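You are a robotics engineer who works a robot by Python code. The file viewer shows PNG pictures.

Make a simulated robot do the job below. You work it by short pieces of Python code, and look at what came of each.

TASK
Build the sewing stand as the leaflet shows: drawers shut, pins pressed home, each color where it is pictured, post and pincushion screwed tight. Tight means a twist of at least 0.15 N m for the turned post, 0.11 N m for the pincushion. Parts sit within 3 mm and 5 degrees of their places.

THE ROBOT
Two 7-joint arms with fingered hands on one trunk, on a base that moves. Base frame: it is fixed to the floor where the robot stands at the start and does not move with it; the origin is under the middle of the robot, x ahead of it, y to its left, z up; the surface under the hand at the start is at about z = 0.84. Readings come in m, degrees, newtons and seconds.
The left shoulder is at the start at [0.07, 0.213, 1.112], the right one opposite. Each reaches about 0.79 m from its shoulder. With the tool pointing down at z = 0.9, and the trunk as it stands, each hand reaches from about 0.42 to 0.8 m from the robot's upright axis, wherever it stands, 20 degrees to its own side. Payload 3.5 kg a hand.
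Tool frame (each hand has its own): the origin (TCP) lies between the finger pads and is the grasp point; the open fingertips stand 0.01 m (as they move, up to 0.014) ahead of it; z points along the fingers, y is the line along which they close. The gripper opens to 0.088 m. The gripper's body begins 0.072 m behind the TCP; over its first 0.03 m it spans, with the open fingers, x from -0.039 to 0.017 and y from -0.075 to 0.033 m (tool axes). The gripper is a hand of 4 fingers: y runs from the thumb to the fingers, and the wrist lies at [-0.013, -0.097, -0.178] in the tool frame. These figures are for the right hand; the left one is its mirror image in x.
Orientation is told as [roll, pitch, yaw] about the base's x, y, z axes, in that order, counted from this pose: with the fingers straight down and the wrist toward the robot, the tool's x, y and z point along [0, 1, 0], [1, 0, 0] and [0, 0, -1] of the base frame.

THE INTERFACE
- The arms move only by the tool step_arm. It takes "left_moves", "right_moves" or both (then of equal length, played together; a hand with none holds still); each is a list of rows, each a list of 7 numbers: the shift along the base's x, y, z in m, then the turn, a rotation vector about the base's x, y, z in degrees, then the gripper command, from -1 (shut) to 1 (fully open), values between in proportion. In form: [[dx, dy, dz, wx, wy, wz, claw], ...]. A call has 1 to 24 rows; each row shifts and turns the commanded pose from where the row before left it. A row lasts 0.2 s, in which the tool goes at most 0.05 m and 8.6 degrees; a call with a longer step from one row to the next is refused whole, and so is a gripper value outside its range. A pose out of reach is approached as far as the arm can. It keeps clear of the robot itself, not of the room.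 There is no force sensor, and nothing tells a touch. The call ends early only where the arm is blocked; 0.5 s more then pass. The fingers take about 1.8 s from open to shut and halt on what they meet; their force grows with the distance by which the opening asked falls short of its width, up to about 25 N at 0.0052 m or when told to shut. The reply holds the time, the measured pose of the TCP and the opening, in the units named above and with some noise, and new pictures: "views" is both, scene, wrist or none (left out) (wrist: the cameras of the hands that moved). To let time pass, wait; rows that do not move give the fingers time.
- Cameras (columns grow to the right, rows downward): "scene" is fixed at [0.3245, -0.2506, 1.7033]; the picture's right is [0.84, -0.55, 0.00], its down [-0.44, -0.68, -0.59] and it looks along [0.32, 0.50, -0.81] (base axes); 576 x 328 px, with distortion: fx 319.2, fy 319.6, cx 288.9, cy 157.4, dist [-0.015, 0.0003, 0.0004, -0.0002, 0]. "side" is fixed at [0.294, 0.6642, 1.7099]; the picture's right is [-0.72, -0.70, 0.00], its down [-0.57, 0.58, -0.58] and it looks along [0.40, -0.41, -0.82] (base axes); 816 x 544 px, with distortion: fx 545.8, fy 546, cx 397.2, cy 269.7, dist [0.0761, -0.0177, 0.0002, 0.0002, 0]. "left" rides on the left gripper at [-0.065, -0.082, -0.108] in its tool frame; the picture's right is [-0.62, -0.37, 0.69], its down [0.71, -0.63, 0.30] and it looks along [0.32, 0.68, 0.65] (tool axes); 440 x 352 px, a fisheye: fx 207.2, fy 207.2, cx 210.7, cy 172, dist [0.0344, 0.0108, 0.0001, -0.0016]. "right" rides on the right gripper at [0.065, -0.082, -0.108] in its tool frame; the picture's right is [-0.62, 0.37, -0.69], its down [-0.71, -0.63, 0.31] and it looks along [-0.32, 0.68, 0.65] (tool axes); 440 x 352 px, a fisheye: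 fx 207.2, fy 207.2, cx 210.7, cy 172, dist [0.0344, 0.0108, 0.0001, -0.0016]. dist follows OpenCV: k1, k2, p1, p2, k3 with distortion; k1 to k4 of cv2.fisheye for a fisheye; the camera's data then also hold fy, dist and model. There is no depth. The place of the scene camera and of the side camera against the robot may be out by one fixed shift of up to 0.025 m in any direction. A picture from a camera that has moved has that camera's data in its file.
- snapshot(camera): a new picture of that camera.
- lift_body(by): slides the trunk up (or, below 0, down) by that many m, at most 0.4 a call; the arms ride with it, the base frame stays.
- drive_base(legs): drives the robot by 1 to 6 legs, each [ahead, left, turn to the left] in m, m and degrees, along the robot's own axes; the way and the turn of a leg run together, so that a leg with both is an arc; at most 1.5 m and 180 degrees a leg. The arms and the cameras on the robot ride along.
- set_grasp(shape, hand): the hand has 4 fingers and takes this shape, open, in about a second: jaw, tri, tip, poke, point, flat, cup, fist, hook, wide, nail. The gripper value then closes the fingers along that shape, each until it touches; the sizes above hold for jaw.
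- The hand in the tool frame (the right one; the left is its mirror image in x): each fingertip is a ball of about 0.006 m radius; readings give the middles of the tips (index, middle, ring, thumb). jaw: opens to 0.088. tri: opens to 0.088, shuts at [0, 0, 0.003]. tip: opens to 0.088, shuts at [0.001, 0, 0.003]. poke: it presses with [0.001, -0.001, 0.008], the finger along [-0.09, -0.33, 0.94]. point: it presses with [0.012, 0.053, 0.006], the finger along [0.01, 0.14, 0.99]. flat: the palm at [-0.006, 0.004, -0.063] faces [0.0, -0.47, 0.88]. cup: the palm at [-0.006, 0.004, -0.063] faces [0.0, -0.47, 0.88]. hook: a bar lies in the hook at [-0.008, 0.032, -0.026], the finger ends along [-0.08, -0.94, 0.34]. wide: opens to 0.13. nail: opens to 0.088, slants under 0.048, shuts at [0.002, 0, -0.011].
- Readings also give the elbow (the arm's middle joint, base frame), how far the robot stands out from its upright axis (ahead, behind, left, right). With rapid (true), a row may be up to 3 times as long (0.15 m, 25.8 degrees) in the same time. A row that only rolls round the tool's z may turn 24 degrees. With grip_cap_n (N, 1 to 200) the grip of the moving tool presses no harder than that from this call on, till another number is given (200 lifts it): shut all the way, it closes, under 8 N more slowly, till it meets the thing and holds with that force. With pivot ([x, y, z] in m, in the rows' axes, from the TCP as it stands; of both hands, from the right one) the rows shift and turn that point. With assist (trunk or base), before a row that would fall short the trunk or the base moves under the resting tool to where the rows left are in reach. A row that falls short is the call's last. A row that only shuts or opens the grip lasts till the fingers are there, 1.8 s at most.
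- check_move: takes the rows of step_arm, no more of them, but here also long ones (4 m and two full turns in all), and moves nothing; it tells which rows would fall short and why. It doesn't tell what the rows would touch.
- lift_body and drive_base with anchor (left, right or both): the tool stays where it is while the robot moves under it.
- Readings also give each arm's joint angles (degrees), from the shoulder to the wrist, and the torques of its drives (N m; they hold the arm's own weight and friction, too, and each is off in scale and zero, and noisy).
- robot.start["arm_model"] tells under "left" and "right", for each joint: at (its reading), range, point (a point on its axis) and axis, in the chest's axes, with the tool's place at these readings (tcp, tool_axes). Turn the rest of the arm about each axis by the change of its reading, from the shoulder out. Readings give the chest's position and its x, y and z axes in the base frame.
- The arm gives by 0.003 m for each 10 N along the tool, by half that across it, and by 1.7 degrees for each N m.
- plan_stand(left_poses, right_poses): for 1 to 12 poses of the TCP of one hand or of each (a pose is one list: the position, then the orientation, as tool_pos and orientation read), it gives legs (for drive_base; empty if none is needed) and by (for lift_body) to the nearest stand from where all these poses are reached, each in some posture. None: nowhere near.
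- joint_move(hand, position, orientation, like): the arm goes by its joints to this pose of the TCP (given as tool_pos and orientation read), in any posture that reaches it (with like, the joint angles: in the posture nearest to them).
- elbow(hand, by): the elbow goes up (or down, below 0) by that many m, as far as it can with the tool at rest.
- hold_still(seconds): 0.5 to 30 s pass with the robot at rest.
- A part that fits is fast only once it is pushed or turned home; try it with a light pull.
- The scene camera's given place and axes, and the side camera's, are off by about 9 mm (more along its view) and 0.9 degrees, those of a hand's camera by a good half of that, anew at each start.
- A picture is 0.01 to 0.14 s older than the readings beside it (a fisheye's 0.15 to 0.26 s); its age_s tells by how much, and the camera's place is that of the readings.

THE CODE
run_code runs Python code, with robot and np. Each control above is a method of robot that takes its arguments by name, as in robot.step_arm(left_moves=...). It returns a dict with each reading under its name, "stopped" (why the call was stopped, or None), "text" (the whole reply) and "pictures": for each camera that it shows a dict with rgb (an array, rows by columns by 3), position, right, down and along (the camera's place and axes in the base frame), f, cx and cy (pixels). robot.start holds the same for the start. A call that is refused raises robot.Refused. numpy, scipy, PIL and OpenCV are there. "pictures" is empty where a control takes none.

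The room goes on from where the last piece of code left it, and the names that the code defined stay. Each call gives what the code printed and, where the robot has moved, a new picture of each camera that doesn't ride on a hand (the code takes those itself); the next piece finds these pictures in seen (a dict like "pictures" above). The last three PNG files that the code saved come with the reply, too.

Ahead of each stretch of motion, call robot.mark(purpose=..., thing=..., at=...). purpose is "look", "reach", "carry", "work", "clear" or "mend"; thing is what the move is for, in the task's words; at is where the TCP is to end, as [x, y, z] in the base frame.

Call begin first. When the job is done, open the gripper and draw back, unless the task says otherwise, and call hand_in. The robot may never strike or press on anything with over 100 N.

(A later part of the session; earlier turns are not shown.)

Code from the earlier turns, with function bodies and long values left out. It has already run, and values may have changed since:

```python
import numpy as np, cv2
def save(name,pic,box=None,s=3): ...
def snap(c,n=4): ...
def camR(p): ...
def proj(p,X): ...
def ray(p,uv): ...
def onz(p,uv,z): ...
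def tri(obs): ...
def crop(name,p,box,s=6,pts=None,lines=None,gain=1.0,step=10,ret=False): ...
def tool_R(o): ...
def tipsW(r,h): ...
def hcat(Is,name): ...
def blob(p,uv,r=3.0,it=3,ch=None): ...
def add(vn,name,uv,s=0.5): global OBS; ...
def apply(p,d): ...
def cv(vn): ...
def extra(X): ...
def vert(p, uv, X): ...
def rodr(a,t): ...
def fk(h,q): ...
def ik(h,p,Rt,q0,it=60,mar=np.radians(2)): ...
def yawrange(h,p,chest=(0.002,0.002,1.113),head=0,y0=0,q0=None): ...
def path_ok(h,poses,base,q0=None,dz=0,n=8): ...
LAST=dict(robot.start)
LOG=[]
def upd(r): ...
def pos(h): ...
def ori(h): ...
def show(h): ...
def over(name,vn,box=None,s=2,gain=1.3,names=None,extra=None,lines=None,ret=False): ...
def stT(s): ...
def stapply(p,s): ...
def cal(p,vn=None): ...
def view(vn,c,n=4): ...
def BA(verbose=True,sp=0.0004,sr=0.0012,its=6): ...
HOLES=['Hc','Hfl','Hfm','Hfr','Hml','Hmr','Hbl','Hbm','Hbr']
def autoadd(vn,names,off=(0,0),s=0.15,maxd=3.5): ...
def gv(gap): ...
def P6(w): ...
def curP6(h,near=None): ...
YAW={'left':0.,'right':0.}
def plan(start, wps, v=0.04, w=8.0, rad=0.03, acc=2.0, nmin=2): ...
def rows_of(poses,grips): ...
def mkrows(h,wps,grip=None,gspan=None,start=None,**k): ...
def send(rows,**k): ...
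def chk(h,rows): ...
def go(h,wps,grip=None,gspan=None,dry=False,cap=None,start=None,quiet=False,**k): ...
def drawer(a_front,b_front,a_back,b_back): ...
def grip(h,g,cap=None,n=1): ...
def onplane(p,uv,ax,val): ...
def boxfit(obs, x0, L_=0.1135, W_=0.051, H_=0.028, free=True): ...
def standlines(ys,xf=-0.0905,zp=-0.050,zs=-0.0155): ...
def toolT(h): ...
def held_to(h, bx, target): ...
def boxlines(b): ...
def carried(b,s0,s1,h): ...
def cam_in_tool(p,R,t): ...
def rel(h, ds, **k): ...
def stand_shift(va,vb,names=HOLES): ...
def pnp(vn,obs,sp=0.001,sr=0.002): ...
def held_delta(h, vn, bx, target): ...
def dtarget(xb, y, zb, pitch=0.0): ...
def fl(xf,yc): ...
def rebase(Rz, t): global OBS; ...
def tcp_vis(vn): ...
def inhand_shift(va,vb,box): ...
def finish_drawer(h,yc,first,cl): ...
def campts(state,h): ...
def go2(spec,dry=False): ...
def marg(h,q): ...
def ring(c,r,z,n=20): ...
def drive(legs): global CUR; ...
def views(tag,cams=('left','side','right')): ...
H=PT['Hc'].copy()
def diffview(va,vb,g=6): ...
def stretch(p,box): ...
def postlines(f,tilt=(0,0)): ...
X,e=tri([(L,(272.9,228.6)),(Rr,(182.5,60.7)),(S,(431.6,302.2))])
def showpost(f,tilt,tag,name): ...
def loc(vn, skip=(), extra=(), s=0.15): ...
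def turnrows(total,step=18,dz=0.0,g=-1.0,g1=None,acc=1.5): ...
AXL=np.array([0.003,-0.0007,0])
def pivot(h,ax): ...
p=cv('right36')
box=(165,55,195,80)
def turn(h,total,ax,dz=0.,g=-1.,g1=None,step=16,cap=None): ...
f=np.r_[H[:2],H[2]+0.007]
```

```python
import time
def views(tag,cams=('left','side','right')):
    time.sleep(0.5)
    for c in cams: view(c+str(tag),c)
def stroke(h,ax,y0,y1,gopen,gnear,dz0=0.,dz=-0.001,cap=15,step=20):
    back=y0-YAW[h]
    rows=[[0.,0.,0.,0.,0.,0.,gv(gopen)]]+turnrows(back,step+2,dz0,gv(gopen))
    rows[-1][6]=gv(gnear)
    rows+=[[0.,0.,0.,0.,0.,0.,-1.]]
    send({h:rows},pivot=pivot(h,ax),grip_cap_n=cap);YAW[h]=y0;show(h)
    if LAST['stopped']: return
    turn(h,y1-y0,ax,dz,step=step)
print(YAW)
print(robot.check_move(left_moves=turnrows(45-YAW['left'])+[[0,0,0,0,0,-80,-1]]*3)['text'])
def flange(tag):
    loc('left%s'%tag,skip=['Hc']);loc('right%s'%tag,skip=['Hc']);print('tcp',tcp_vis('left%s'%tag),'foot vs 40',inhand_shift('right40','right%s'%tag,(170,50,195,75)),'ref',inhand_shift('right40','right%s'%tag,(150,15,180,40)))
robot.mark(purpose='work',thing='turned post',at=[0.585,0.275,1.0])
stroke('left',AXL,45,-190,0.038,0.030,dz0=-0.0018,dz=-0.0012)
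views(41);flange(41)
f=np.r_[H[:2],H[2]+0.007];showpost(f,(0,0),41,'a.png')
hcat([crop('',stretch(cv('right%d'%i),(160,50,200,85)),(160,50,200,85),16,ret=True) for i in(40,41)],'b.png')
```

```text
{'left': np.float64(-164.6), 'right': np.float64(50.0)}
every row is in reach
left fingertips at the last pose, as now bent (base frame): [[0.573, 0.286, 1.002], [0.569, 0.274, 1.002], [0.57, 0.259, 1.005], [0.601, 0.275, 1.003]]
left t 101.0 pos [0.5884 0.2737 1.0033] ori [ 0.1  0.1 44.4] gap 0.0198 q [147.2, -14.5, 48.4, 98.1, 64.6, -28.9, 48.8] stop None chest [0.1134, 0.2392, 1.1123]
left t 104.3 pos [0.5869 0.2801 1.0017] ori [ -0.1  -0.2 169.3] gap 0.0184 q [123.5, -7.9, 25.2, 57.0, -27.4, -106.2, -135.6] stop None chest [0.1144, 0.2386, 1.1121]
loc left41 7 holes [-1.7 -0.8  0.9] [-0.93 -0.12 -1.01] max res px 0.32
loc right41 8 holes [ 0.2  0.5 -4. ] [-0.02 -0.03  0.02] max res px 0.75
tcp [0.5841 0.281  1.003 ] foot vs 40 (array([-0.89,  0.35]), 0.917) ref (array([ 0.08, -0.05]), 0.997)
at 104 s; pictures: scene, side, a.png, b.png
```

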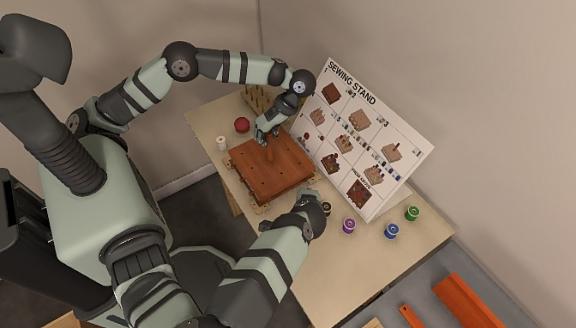

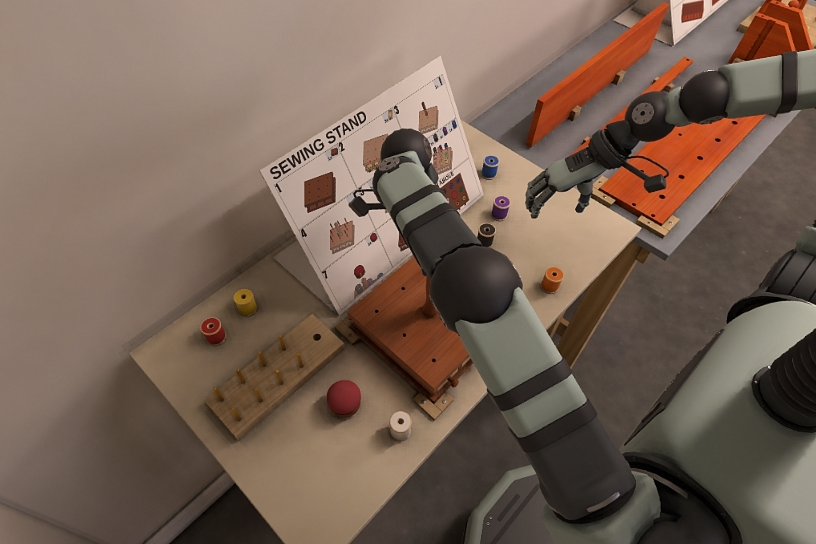

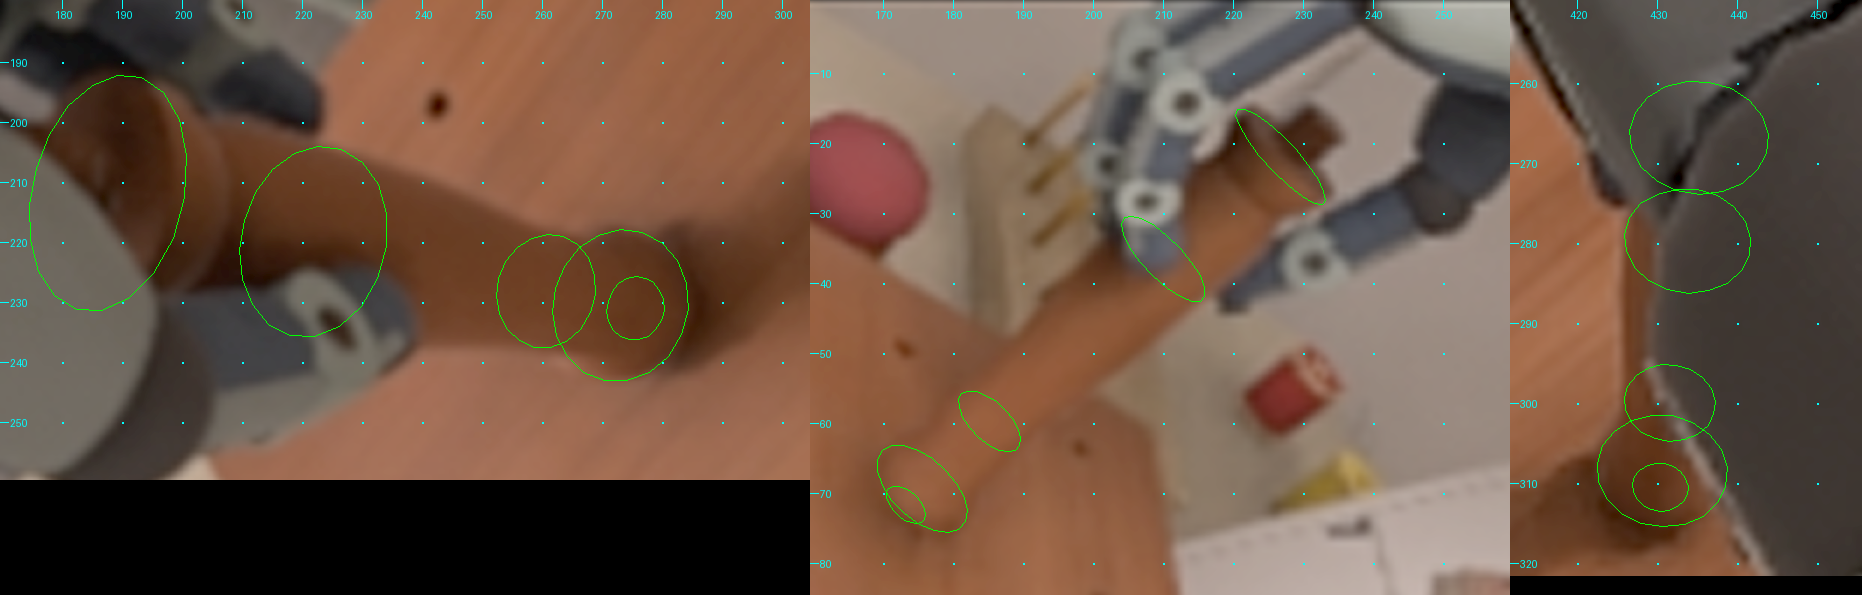

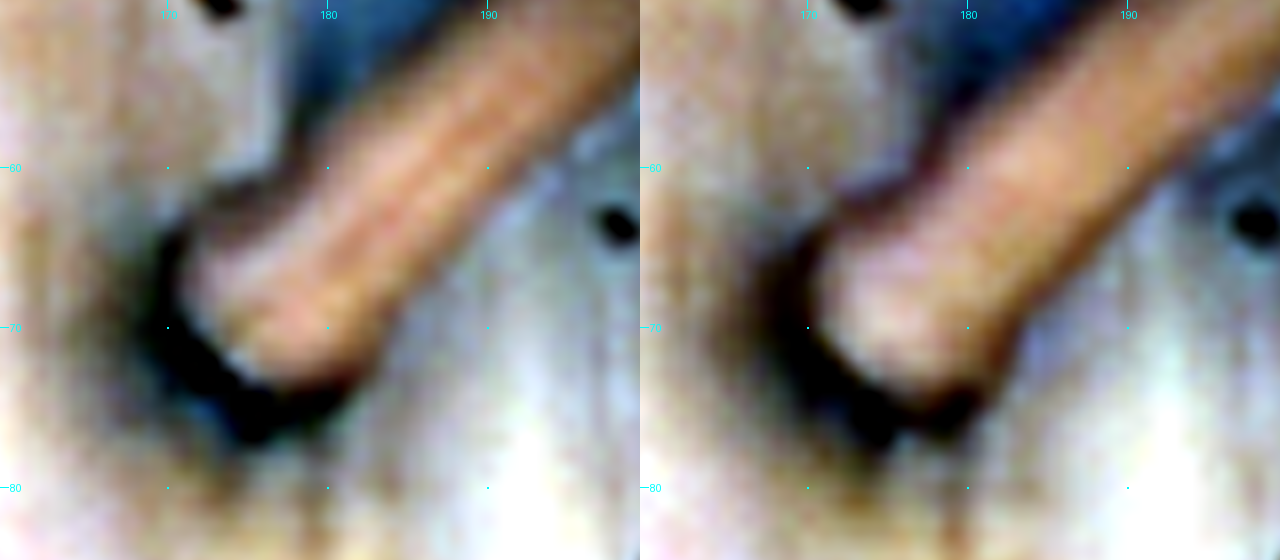

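```python
print(stand_shift('side33','side41',['Hbl','Hml','Hfl','Hbm']))
stroke('left',AXL,45,-190,0.038,0.030,dz0=-0.0005,dz=-0.0018)
views(42);flange(42)
print('stud vs 41',inhand_shift('right41','right42',(222,10,238,26)))
print(stand_shift('side33','side42',['Hbl','Hml','Hfl','Hbm']))
f=np.r_[H[:2],H[2]+0.005];showpost(f,(0,0),42,'a.png')
hcat([crop('',stretch(cv('right%d'%i),(160,50,200,85)),(160,50,200,85),16,ret=True) for i in(41,42)],'b.png')
```

```text
[[-0.09 -0.01]
 [ 0.09 -0.3 ]
 [-0.07 -0.08]
 [-0.11 -0.03]]
left t 110.1 pos [0.5895 0.2752 1.0024] ori [ 0.  -0.1 44.3] gap 0.0186 q [146.3, -14.0, 49.4, 97.9, 66.2, -27.8, 48.5] stop None chest [0.1141, 0.2388, 1.1106]
left t 113.9 pos [0.5858 0.2789 1.0015] ori [  0.1  -0.2 169.8] gap 0.0175 q [123.1, -7.8, 25.5, 56.6, -27.1, -106.1, -135.2] stop None chest [0.1135, 0.2397, 1.1103]
loc left42 7 holes [-1.9  0.4  0.7] [-0.05 -0.02  0.  ] max res px 0.16
loc right42 8 holes [ 0.6  1.8 -1. ] [-0.05 -0.04 -0.05] max res px 0.82
tcp [0.5847 0.2792 1.0017] foot vs 40 (array([-1.32,  0.35]), 0.877) ref (array([ 0.14, -0.02]), 0.997)
stud vs 41 (array([-0.76,  0.77]), 0.993)
[[-0.27 -0.07]
 [ 0.05  0.07]
 [-0.33  0.19]
 [-0.27  0.03]]
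at 114 s; pictures: scene, side, a.png, b.png
```

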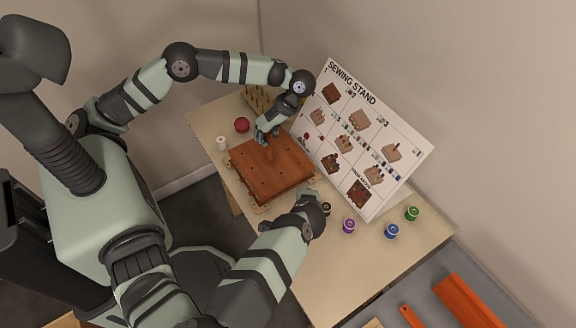

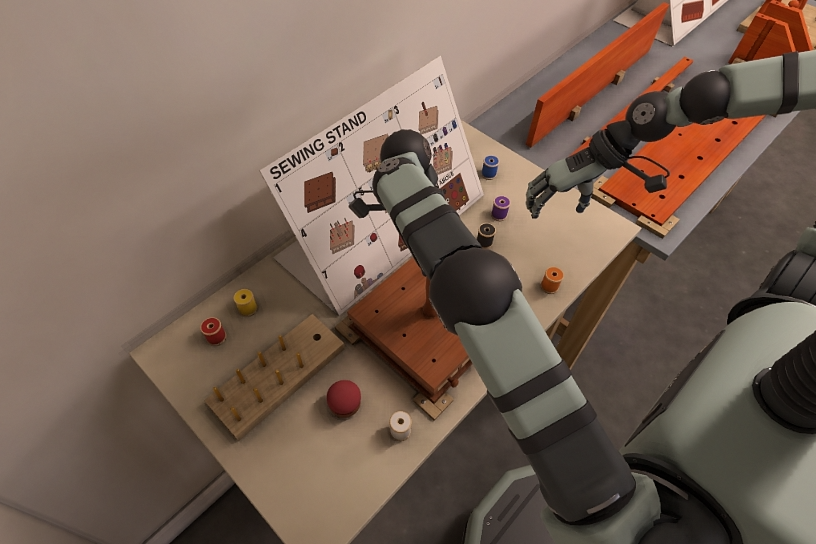

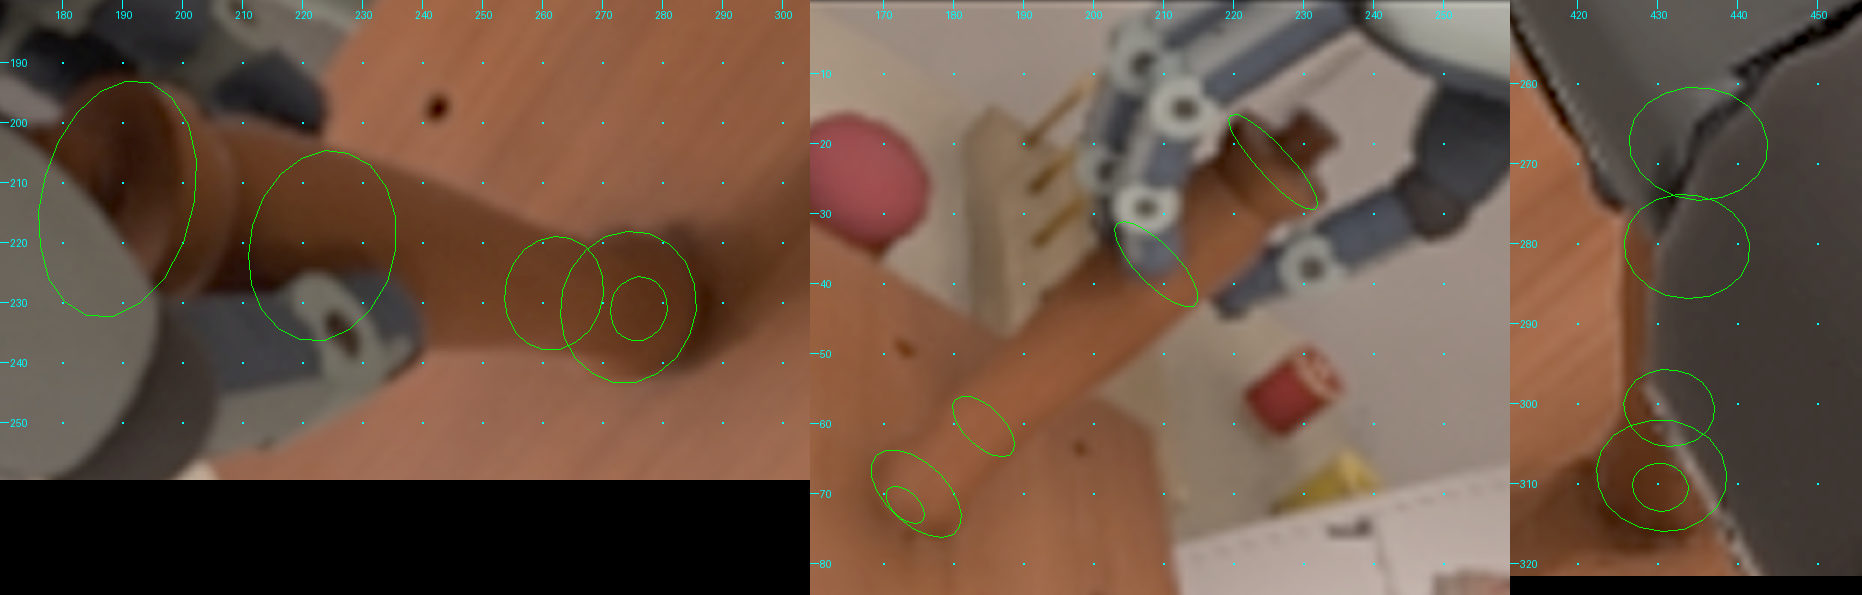

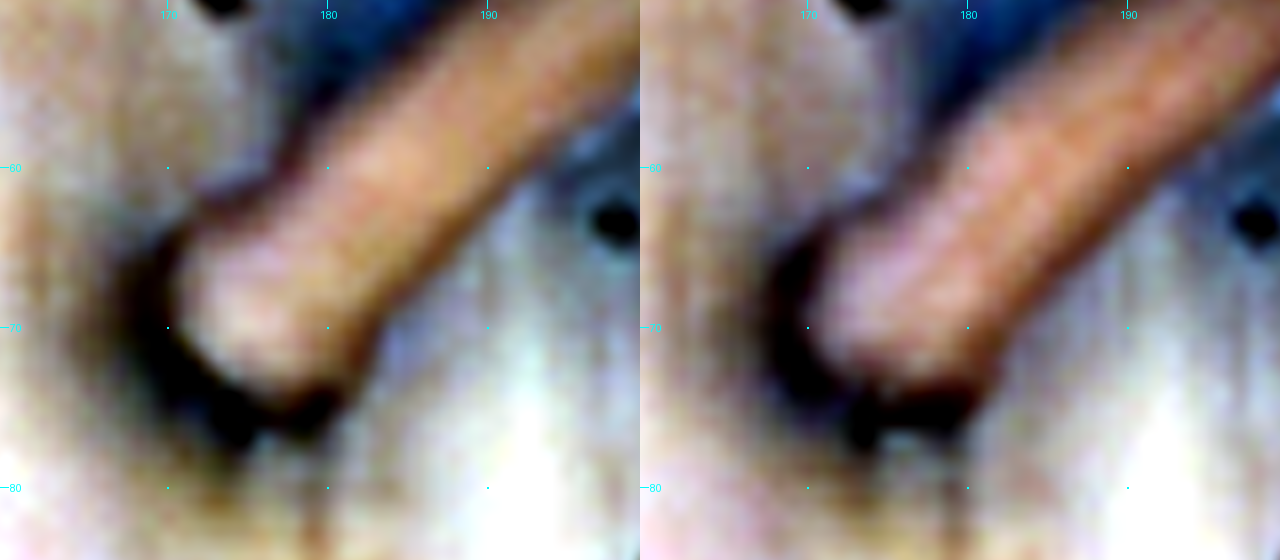

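```python
for tag,prev in((43,42),(44,43)):
    stroke('left',AXL,45,-190,0.038,0.030,dz0=0,dz=-0.0016)
    views(tag);print('stud vs prev',inhand_shift('right%d'%prev,'right%d'%tag,(221,11,237,27)),'ref',inhand_shift('right%d'%prev,'right%d'%tag,(150,15,180,40)),LAST['left_joint torques'])
flange(44)
print(stand_shift('side33','side44',['Hbl','Hml','Hfl','Hbm']))
f=np.r_[H[:2],H[2]+0.002];showpost(f,(0,0),44,'a.png')
hcat([crop('',stretch(cv('right%d'%i),(160,50,200,85)),(160,50,200,85),16,ret=True) for i in(43,44)],'b.png')
```

```text
left t 119.8 pos [0.5883 0.2747 1.    ] ori [ 0.2  0.1 44.3] gap 0.0189 q [145.5, -13.8, 50.0, 97.4, 67.2, -27.6, 47.9] stop None chest [0.1137, 0.2381, 1.1107]
left t 123.0 pos [0.5876 0.2799 0.9991] ori [  0.2   0.  169.1] gap 0.0182 q [123.1, -7.9, 25.0, 57.1, -28.8, -105.7, -134.6] stop None chest [0.1139, 0.2396, 1.1122]
stud vs prev (array([-0.74,  0.65]), 0.956) ref (array([-0.15, -0.18]), 0.997) [14.52, 2.19, 2.2, -3.89, -0.22, -0.95, 0.06]
left t 128.8 pos [0.5891 0.2747 0.999 ] ori [ 0.1  0.  44.7] gap 0.0183 q [145.0, -13.6, 50.1, 97.4, 67.5, -27.1, 48.1] stop None chest [0.114, 0.2393, 1.1113]
left t 132.1 pos [0.5853 0.2799 0.9987] ori [  0.2  -0.5 169.3] gap 0.0173 q [123.0, -8.1, 25.1, 56.5, -26.7, -106.2, -136.3] stop None chest [0.1138, 0.2389, 1.11]
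stud vs prev (array([-1.03,  0.81]), 0.959) ref (array([0.1 , 0.24]), 0.996) [15.41, 2.58, 2.23, -5.45, -0.29, -0.22, -0.01]
loc left44 7 holes [-1.2 -0.4  2. ] [-0.12 -0.03 -0.11] max res px 0.24
loc right44 8 holes [ 0.4  1.5 -0.9] [-0.05 -0.01 -0.03] max res px 0.78
tcp [0.5846 0.2796 0.9997] foot vs 40 (array([-1.32,  0.92]), 0.804) ref (array([0.08, 0.05]), 0.996)
[[-0.28  0.01]
 [-0.12 -0.05]
 [-0.4   0.18]
 [-0.48  0.01]]
at 132 s; pictures: scene, side, a.png, b.png
```

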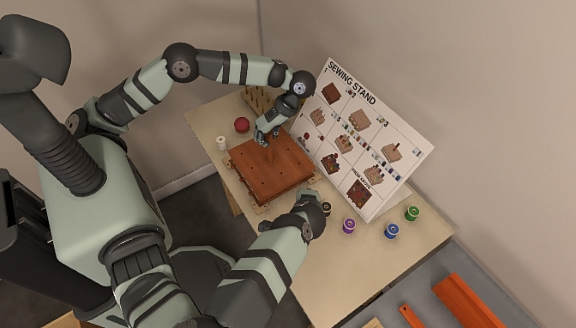

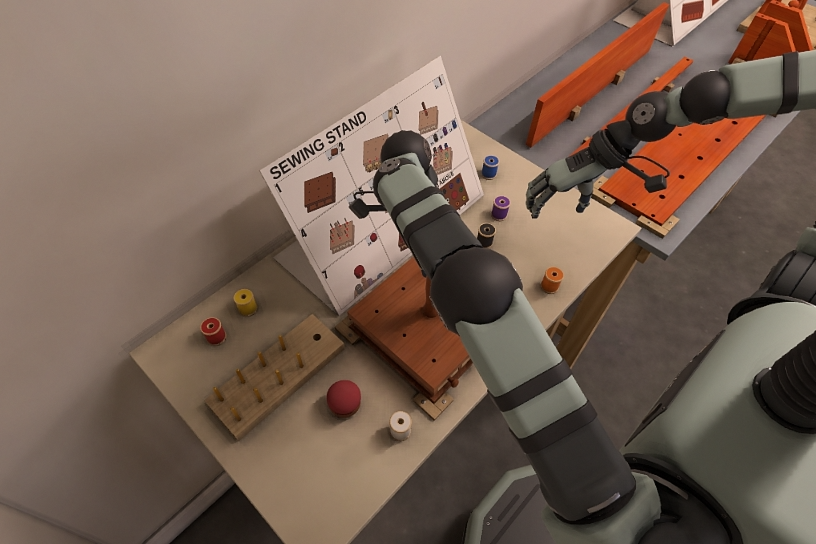

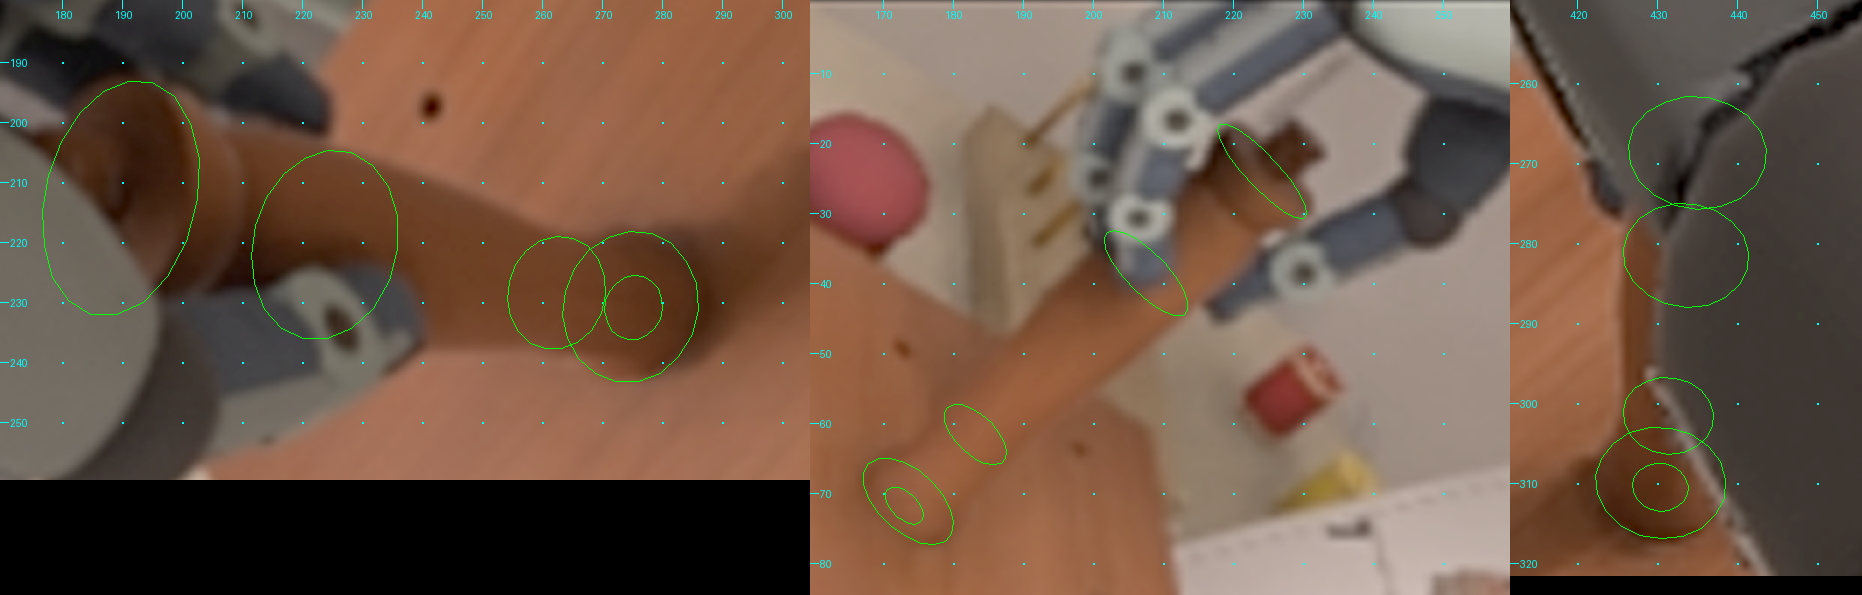

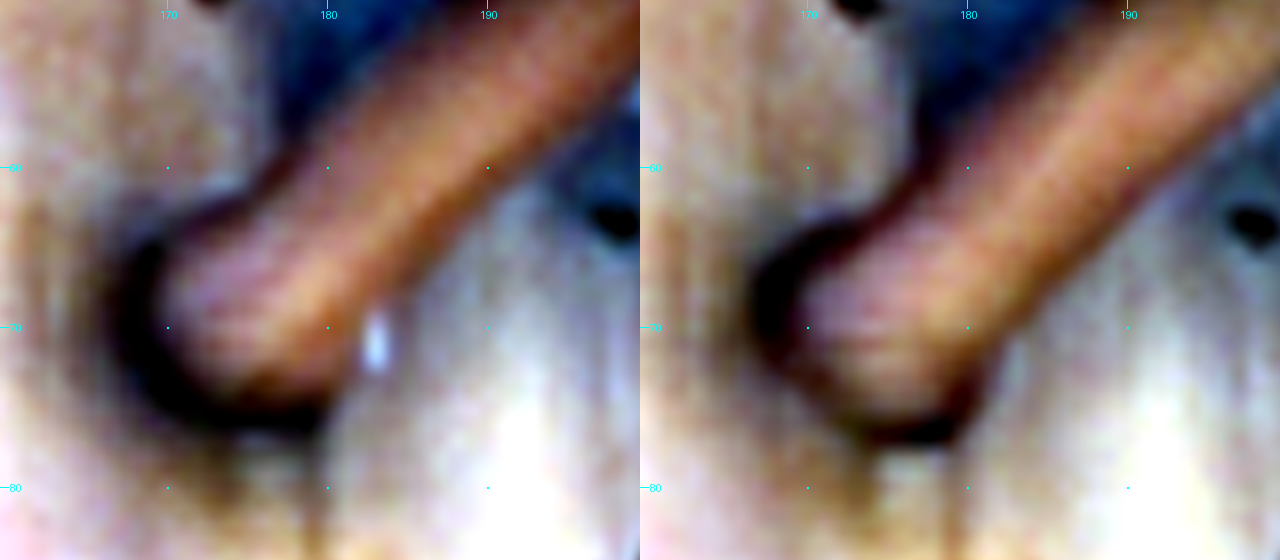

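```python
stroke('left',AXL,45,-190,0.038,0.030,dz0=0,dz=-0.0016,cap=20)
views(45);print('stud vs prev',inhand_shift('right44','right45',(219,13,235,29)),'ref',inhand_shift('right44','right45',(150,15,180,40)),LAST['left_joint torques'],LAST['left_fingertips'])
flange(45)
print(stand_shift('side33','side45',['Hbl','Hml','Hfl','Hbm']))
f=np.r_[H[:2],H[2]+0.000];showpost(f,(0,0),45,'a.png')
hcat([crop('',stretch(cv('right%d'%i),(160,50,200,85)),(160,50,200,85),16,ret=True) for i in(44,45)],'b.png')
```

```text
left t 137.8 pos [0.5872 0.2739 0.9982] ori [ 0.3  0.  44.5] gap 0.0173 q [144.7, -13.5, 50.6, 97.6, 68.2, -26.9, 48.0] stop None chest [0.1127, 0.2396, 1.1138]
left t 141.1 pos [0.5837 0.2825 0.9973] ori [  0.   -0.5 169. ] gap 0.0064 q [122.8, -8.0, 24.9, 56.8, -27.8, -106.2, -135.6] stop None chest [0.1117, 0.2423, 1.1121]
stud vs prev (array([1.08, 1.82]), 0.62) ref (array([ 0.57, -0.03]), 0.978) [14.82, 1.07, 3.54, -6.51, -0.29, 1.28, -0.08] [[-0.0046, 0.0058, 0.0025], [0.0095, 0.0107, 0.0035], [0.023, 0.0053, -0.0012], [-0.0095, 0.0021, -0.0018]]
loc left45 5 holes [-0.   0.7  1.9] [-0.32 -0.11 -1.  ] max res px 1.17
loc right45 7 holes [-0.9 -1.7 -0.2] [-0.12 -0.12 -0.32] max res px 0.42
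tcp [0.5829 0.2823 0.9977] foot vs 40 (array([-0.02,  1.73]), 0.775) ref (array([0.65, 0.02]), 0.976)
[[ 1.99 -3.61]
 [ 2.07 -3.63]
 [ 1.59 -3.08]
 [ 1.05 -2.73]]
at 141 s; pictures: scene, side, a.png, b.png
```

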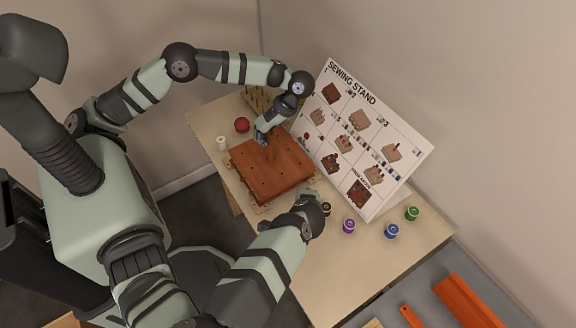

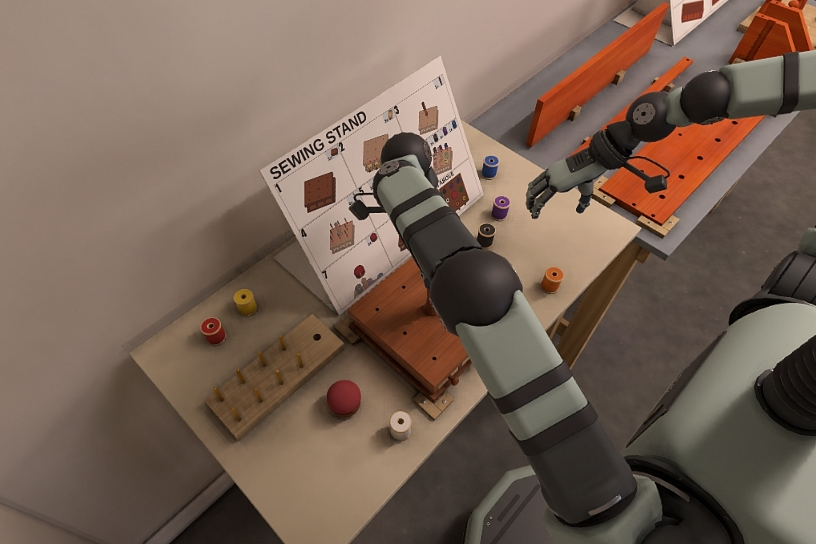

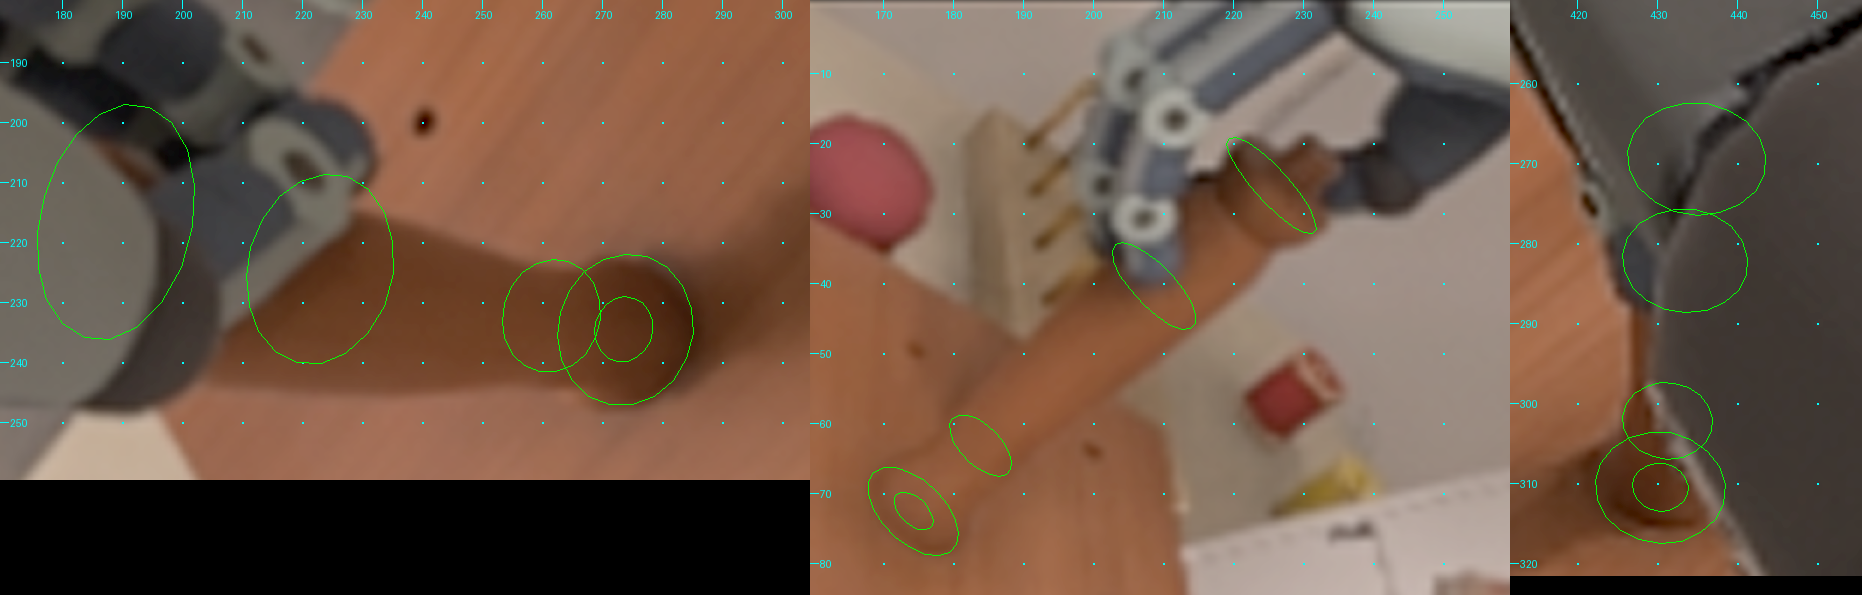

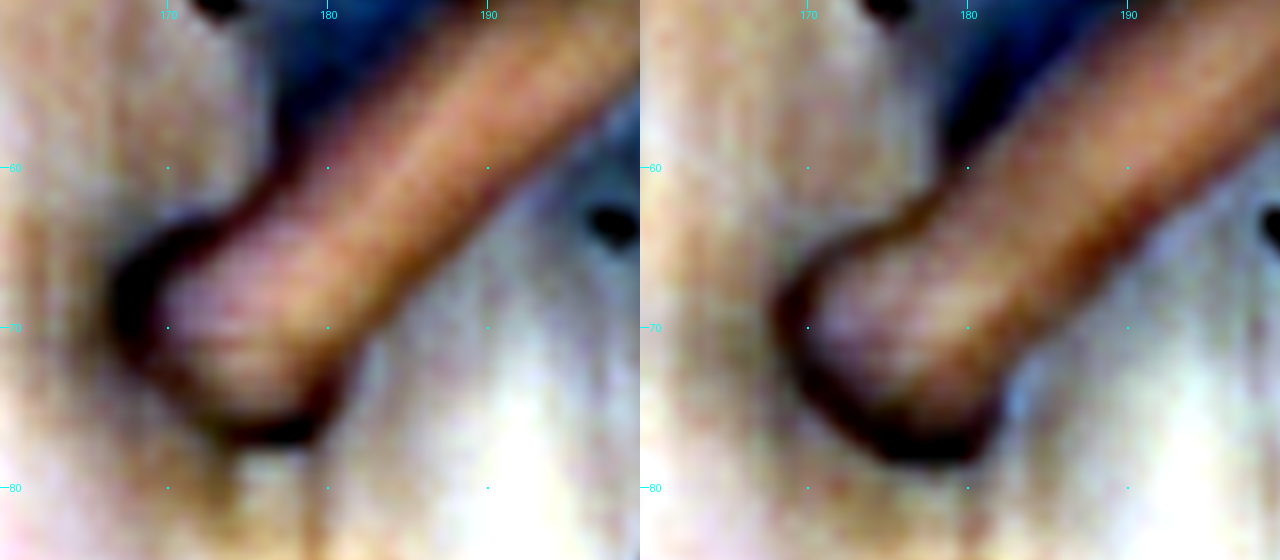

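```python
robot.mark(purpose='mend',thing='turned post',at=[0.585,0.279,0.997])
grip('left',gv(0.044))
views(46)
print(stand_shift('side33','side46',['Hbl','Hml','Hfl','Hbm']))
flange(46)
f=np.r_[H[:2],H[2]+0.000];showpost(f,(0,0),46,'a.png')
hcat([over('','right46',(70,10,240,160),6,names=HOLES+['sc1','sc2'],gain=1.4,ret=True)],'b.png')
```

```text
left t 142.3 pos [0.5859 0.2803 0.9978] ori [  0.1  -0.1 169.5] gap 0.0455 q [122.9, -8.1, 24.9, 56.8, -27.8, -105.5, -135.3] stop None chest [0.1128, 0.2406, 1.1131]
   tips [[-0.0051, 0.0277, 0.0038], [0.0094, 0.0282, 0.003], [0.0233, 0.0286, -0.0002], [0.0002, -0.0304, 0.003]]
[[ 0.49 -1.32]
 [ 0.58 -1.35]
 [ 0.29 -0.75]
 [-0.03 -1.2 ]]
loc left46 7 holes [-1.8  0.5  1.5] [-0.01 -0.    0.04] max res px 0.15
loc right46 8 holes [-0.9 -0.3 -2.7] [ 0.05 -0.18  0.01] max res px 0.45
tcp [0.5843 0.2793 0.9987] foot vs 40 (array([-1.57,  1.48]), 0.686) ref (array([0.06, 0.12]), 0.995)
at 142 s; pictures: scene, side, a.png, b.png
```

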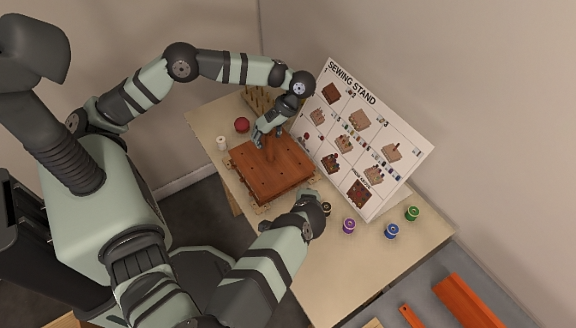

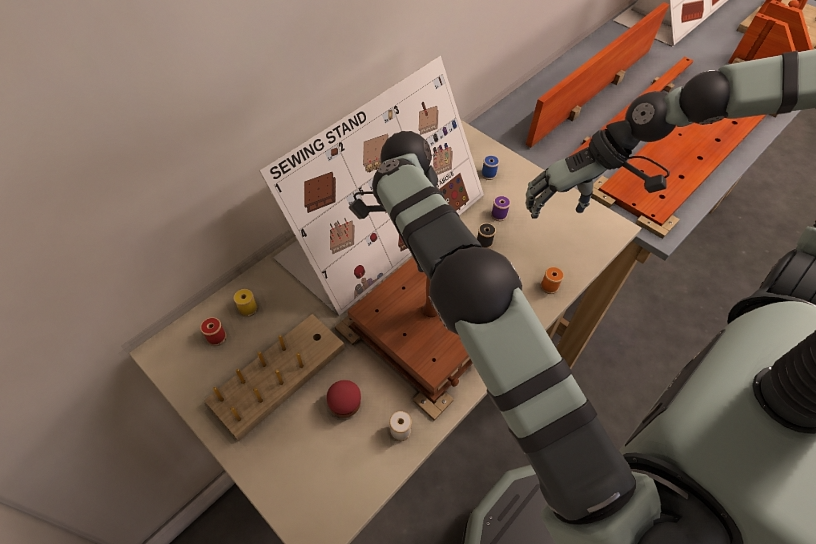

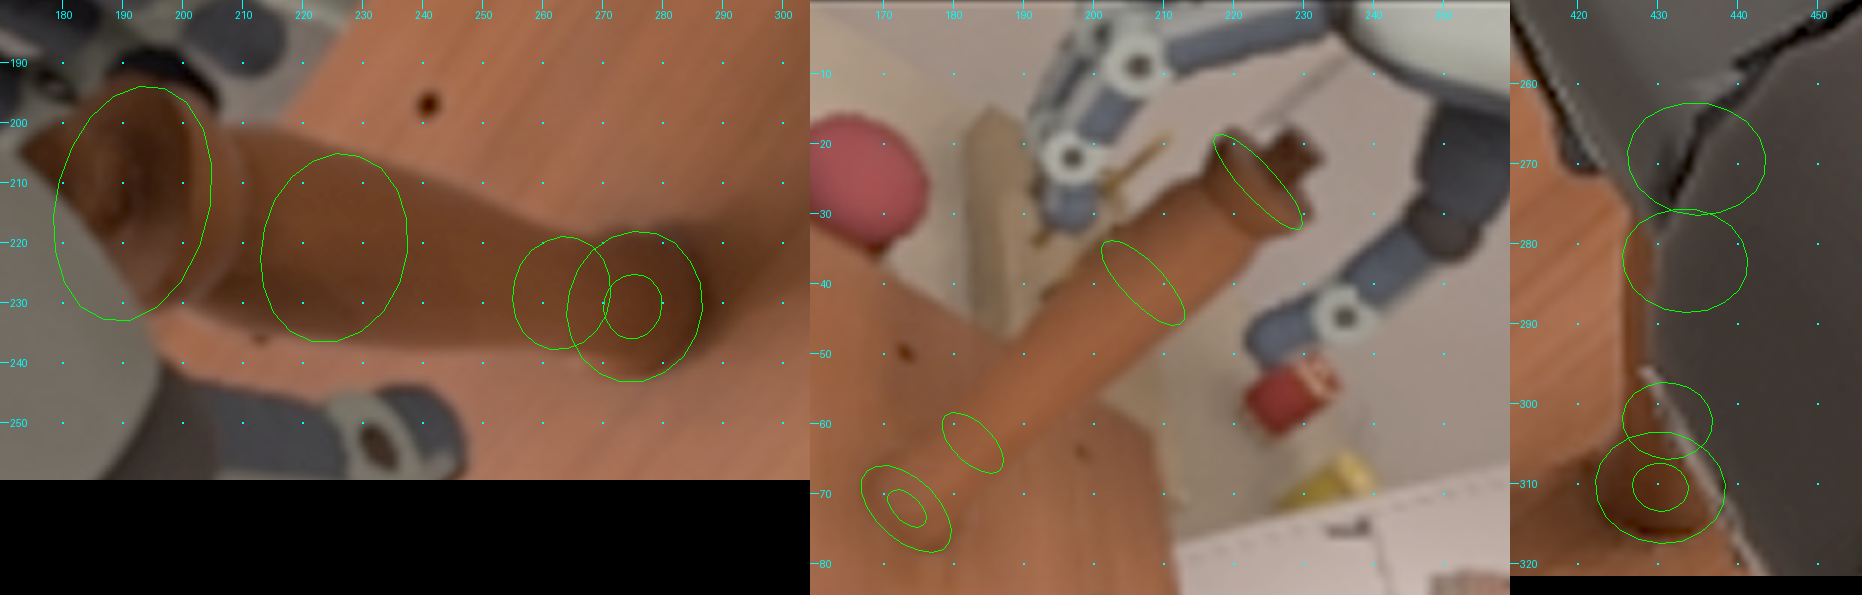

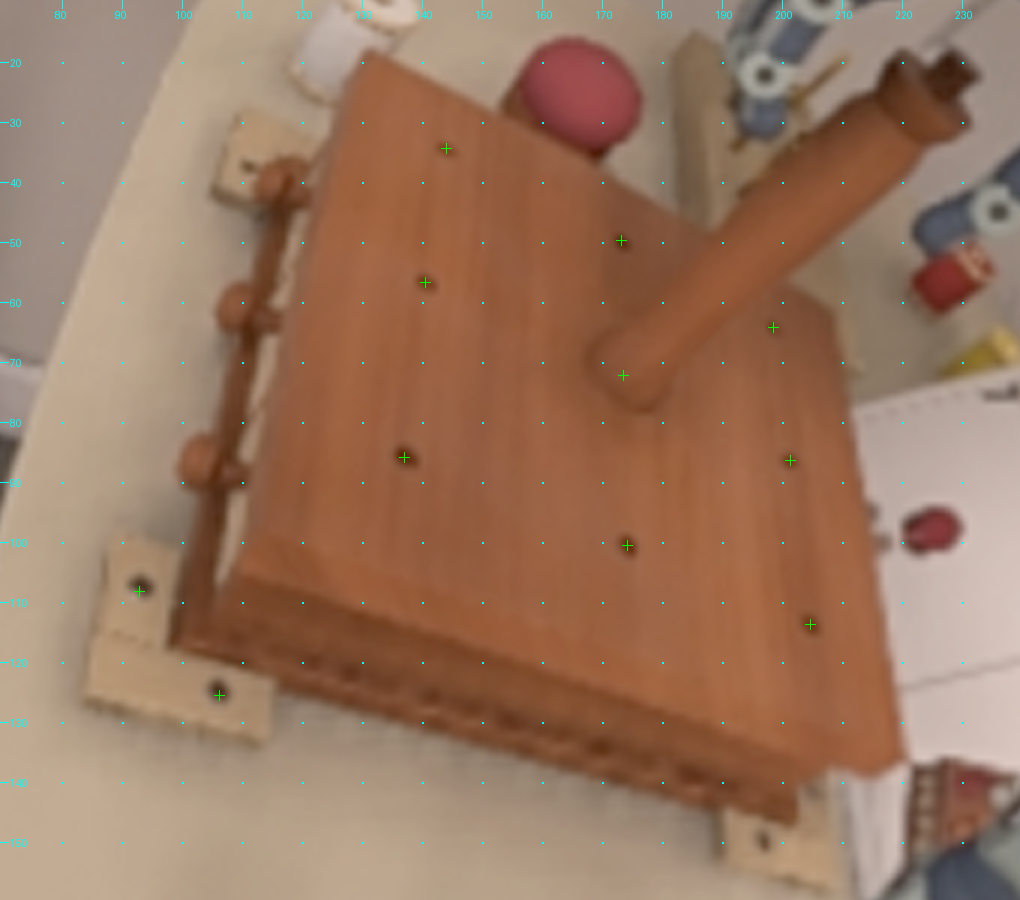

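```python
robot.mark(purpose='work',thing='turned post',at=[0.585,0.274,0.997])
ax=np.array([0.004,-0.0016,0]);y0=0
rows=turnrows(y0-YAW['left'],20,0,gv(0.044));sh=tool_R([0,0,y0])@np.array([0.003,-0.0009,0])
for r_ in rows: r_[0]+=float(sh[0]/len(rows));r_[1]+=float(sh[1]/len(rows))
rows[-2][6]=gv(0.038);rows[-1][6]=gv(0.032)
send({'left':rows+[[0,0,0,0,0,0,-1.]]},pivot=pivot('left',ax),grip_cap_n=22);YAW['left']=y0;show('left');print(LAST['left_fingertips'],LAST['left_joint torques'])
views(47)
send({'left':turnrows(-20,5)+[[0,0,0,0,0,0,-1.]]},pivot=pivot('left',np.array([0.001,-0.0007,0])));YAW['left']-=20;show('left');print(LAST['left_fingertips'],LAST['left_joint torques'])
views(48)
hcat([over('','left47',(170,170,300,270),6,names=[],gain=1.6,ret=True),over('','left48',(170,170,300,270),6,names=[],gain=1.6,ret=True)],'a.png')
print(stand_shift('side33','side47',['Hbl','Hml','Hfl','Hbm','Hfm']),stand_shift('side33','side48',['Hbl','Hml','Hfl','Hbm','Hfm']))
```

```text
left t 145.6 pos [0.5853 0.2751 0.9965] ori [ 0.   0.2 -0.4] gap 0.0225 q [147.2, 5.6, 50.5, 115.8, 48.2, -3.5, 14.0] stop None chest [0.1127, 0.239, 1.1112]
[[-0.0047, 0.017, 0.003], [0.009, 0.0156, 0.002], [0.0231, 0.0143, 0.0003], [0.0008, -0.0148, 0.0013]] [9.78, 2.99, 3.02, -4.33, 0.26, 0.83, 0.07]
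left t 147.2 pos [0.5856 0.2755 0.9968] ori [  0.3   0.2 -20.1] gap 0.0203 q [146.3, 14.0, 47.8, 117.7, 37.2, -1.2, -9.1] stop None chest [0.1124, 0.2407, 1.1114]
[[-0.0063, 0.0171, 0.0027], [0.0104, 0.015, 0.0024], [0.0225, 0.0126, -0.0003], [-0.0037, -0.0141, 0.0022]] [10.31, 0.85, 4.77, -4.57, -0.59, 1.04, 0.02]
[[ 0.4  -1.22]
 [ 0.56 -1.36]
 [ 0.31 -0.77]
 [ 0.01 -1.17]
 [ 0.08 -0.97]] [[ 0.47 -1.3 ]
 [ 0.56 -1.37]
 [-1.33 -4.49]
 [-0.01 -1.17]
 [ 0.49 10.04]]
at 147 s; pictures: scene, side, a.png
```

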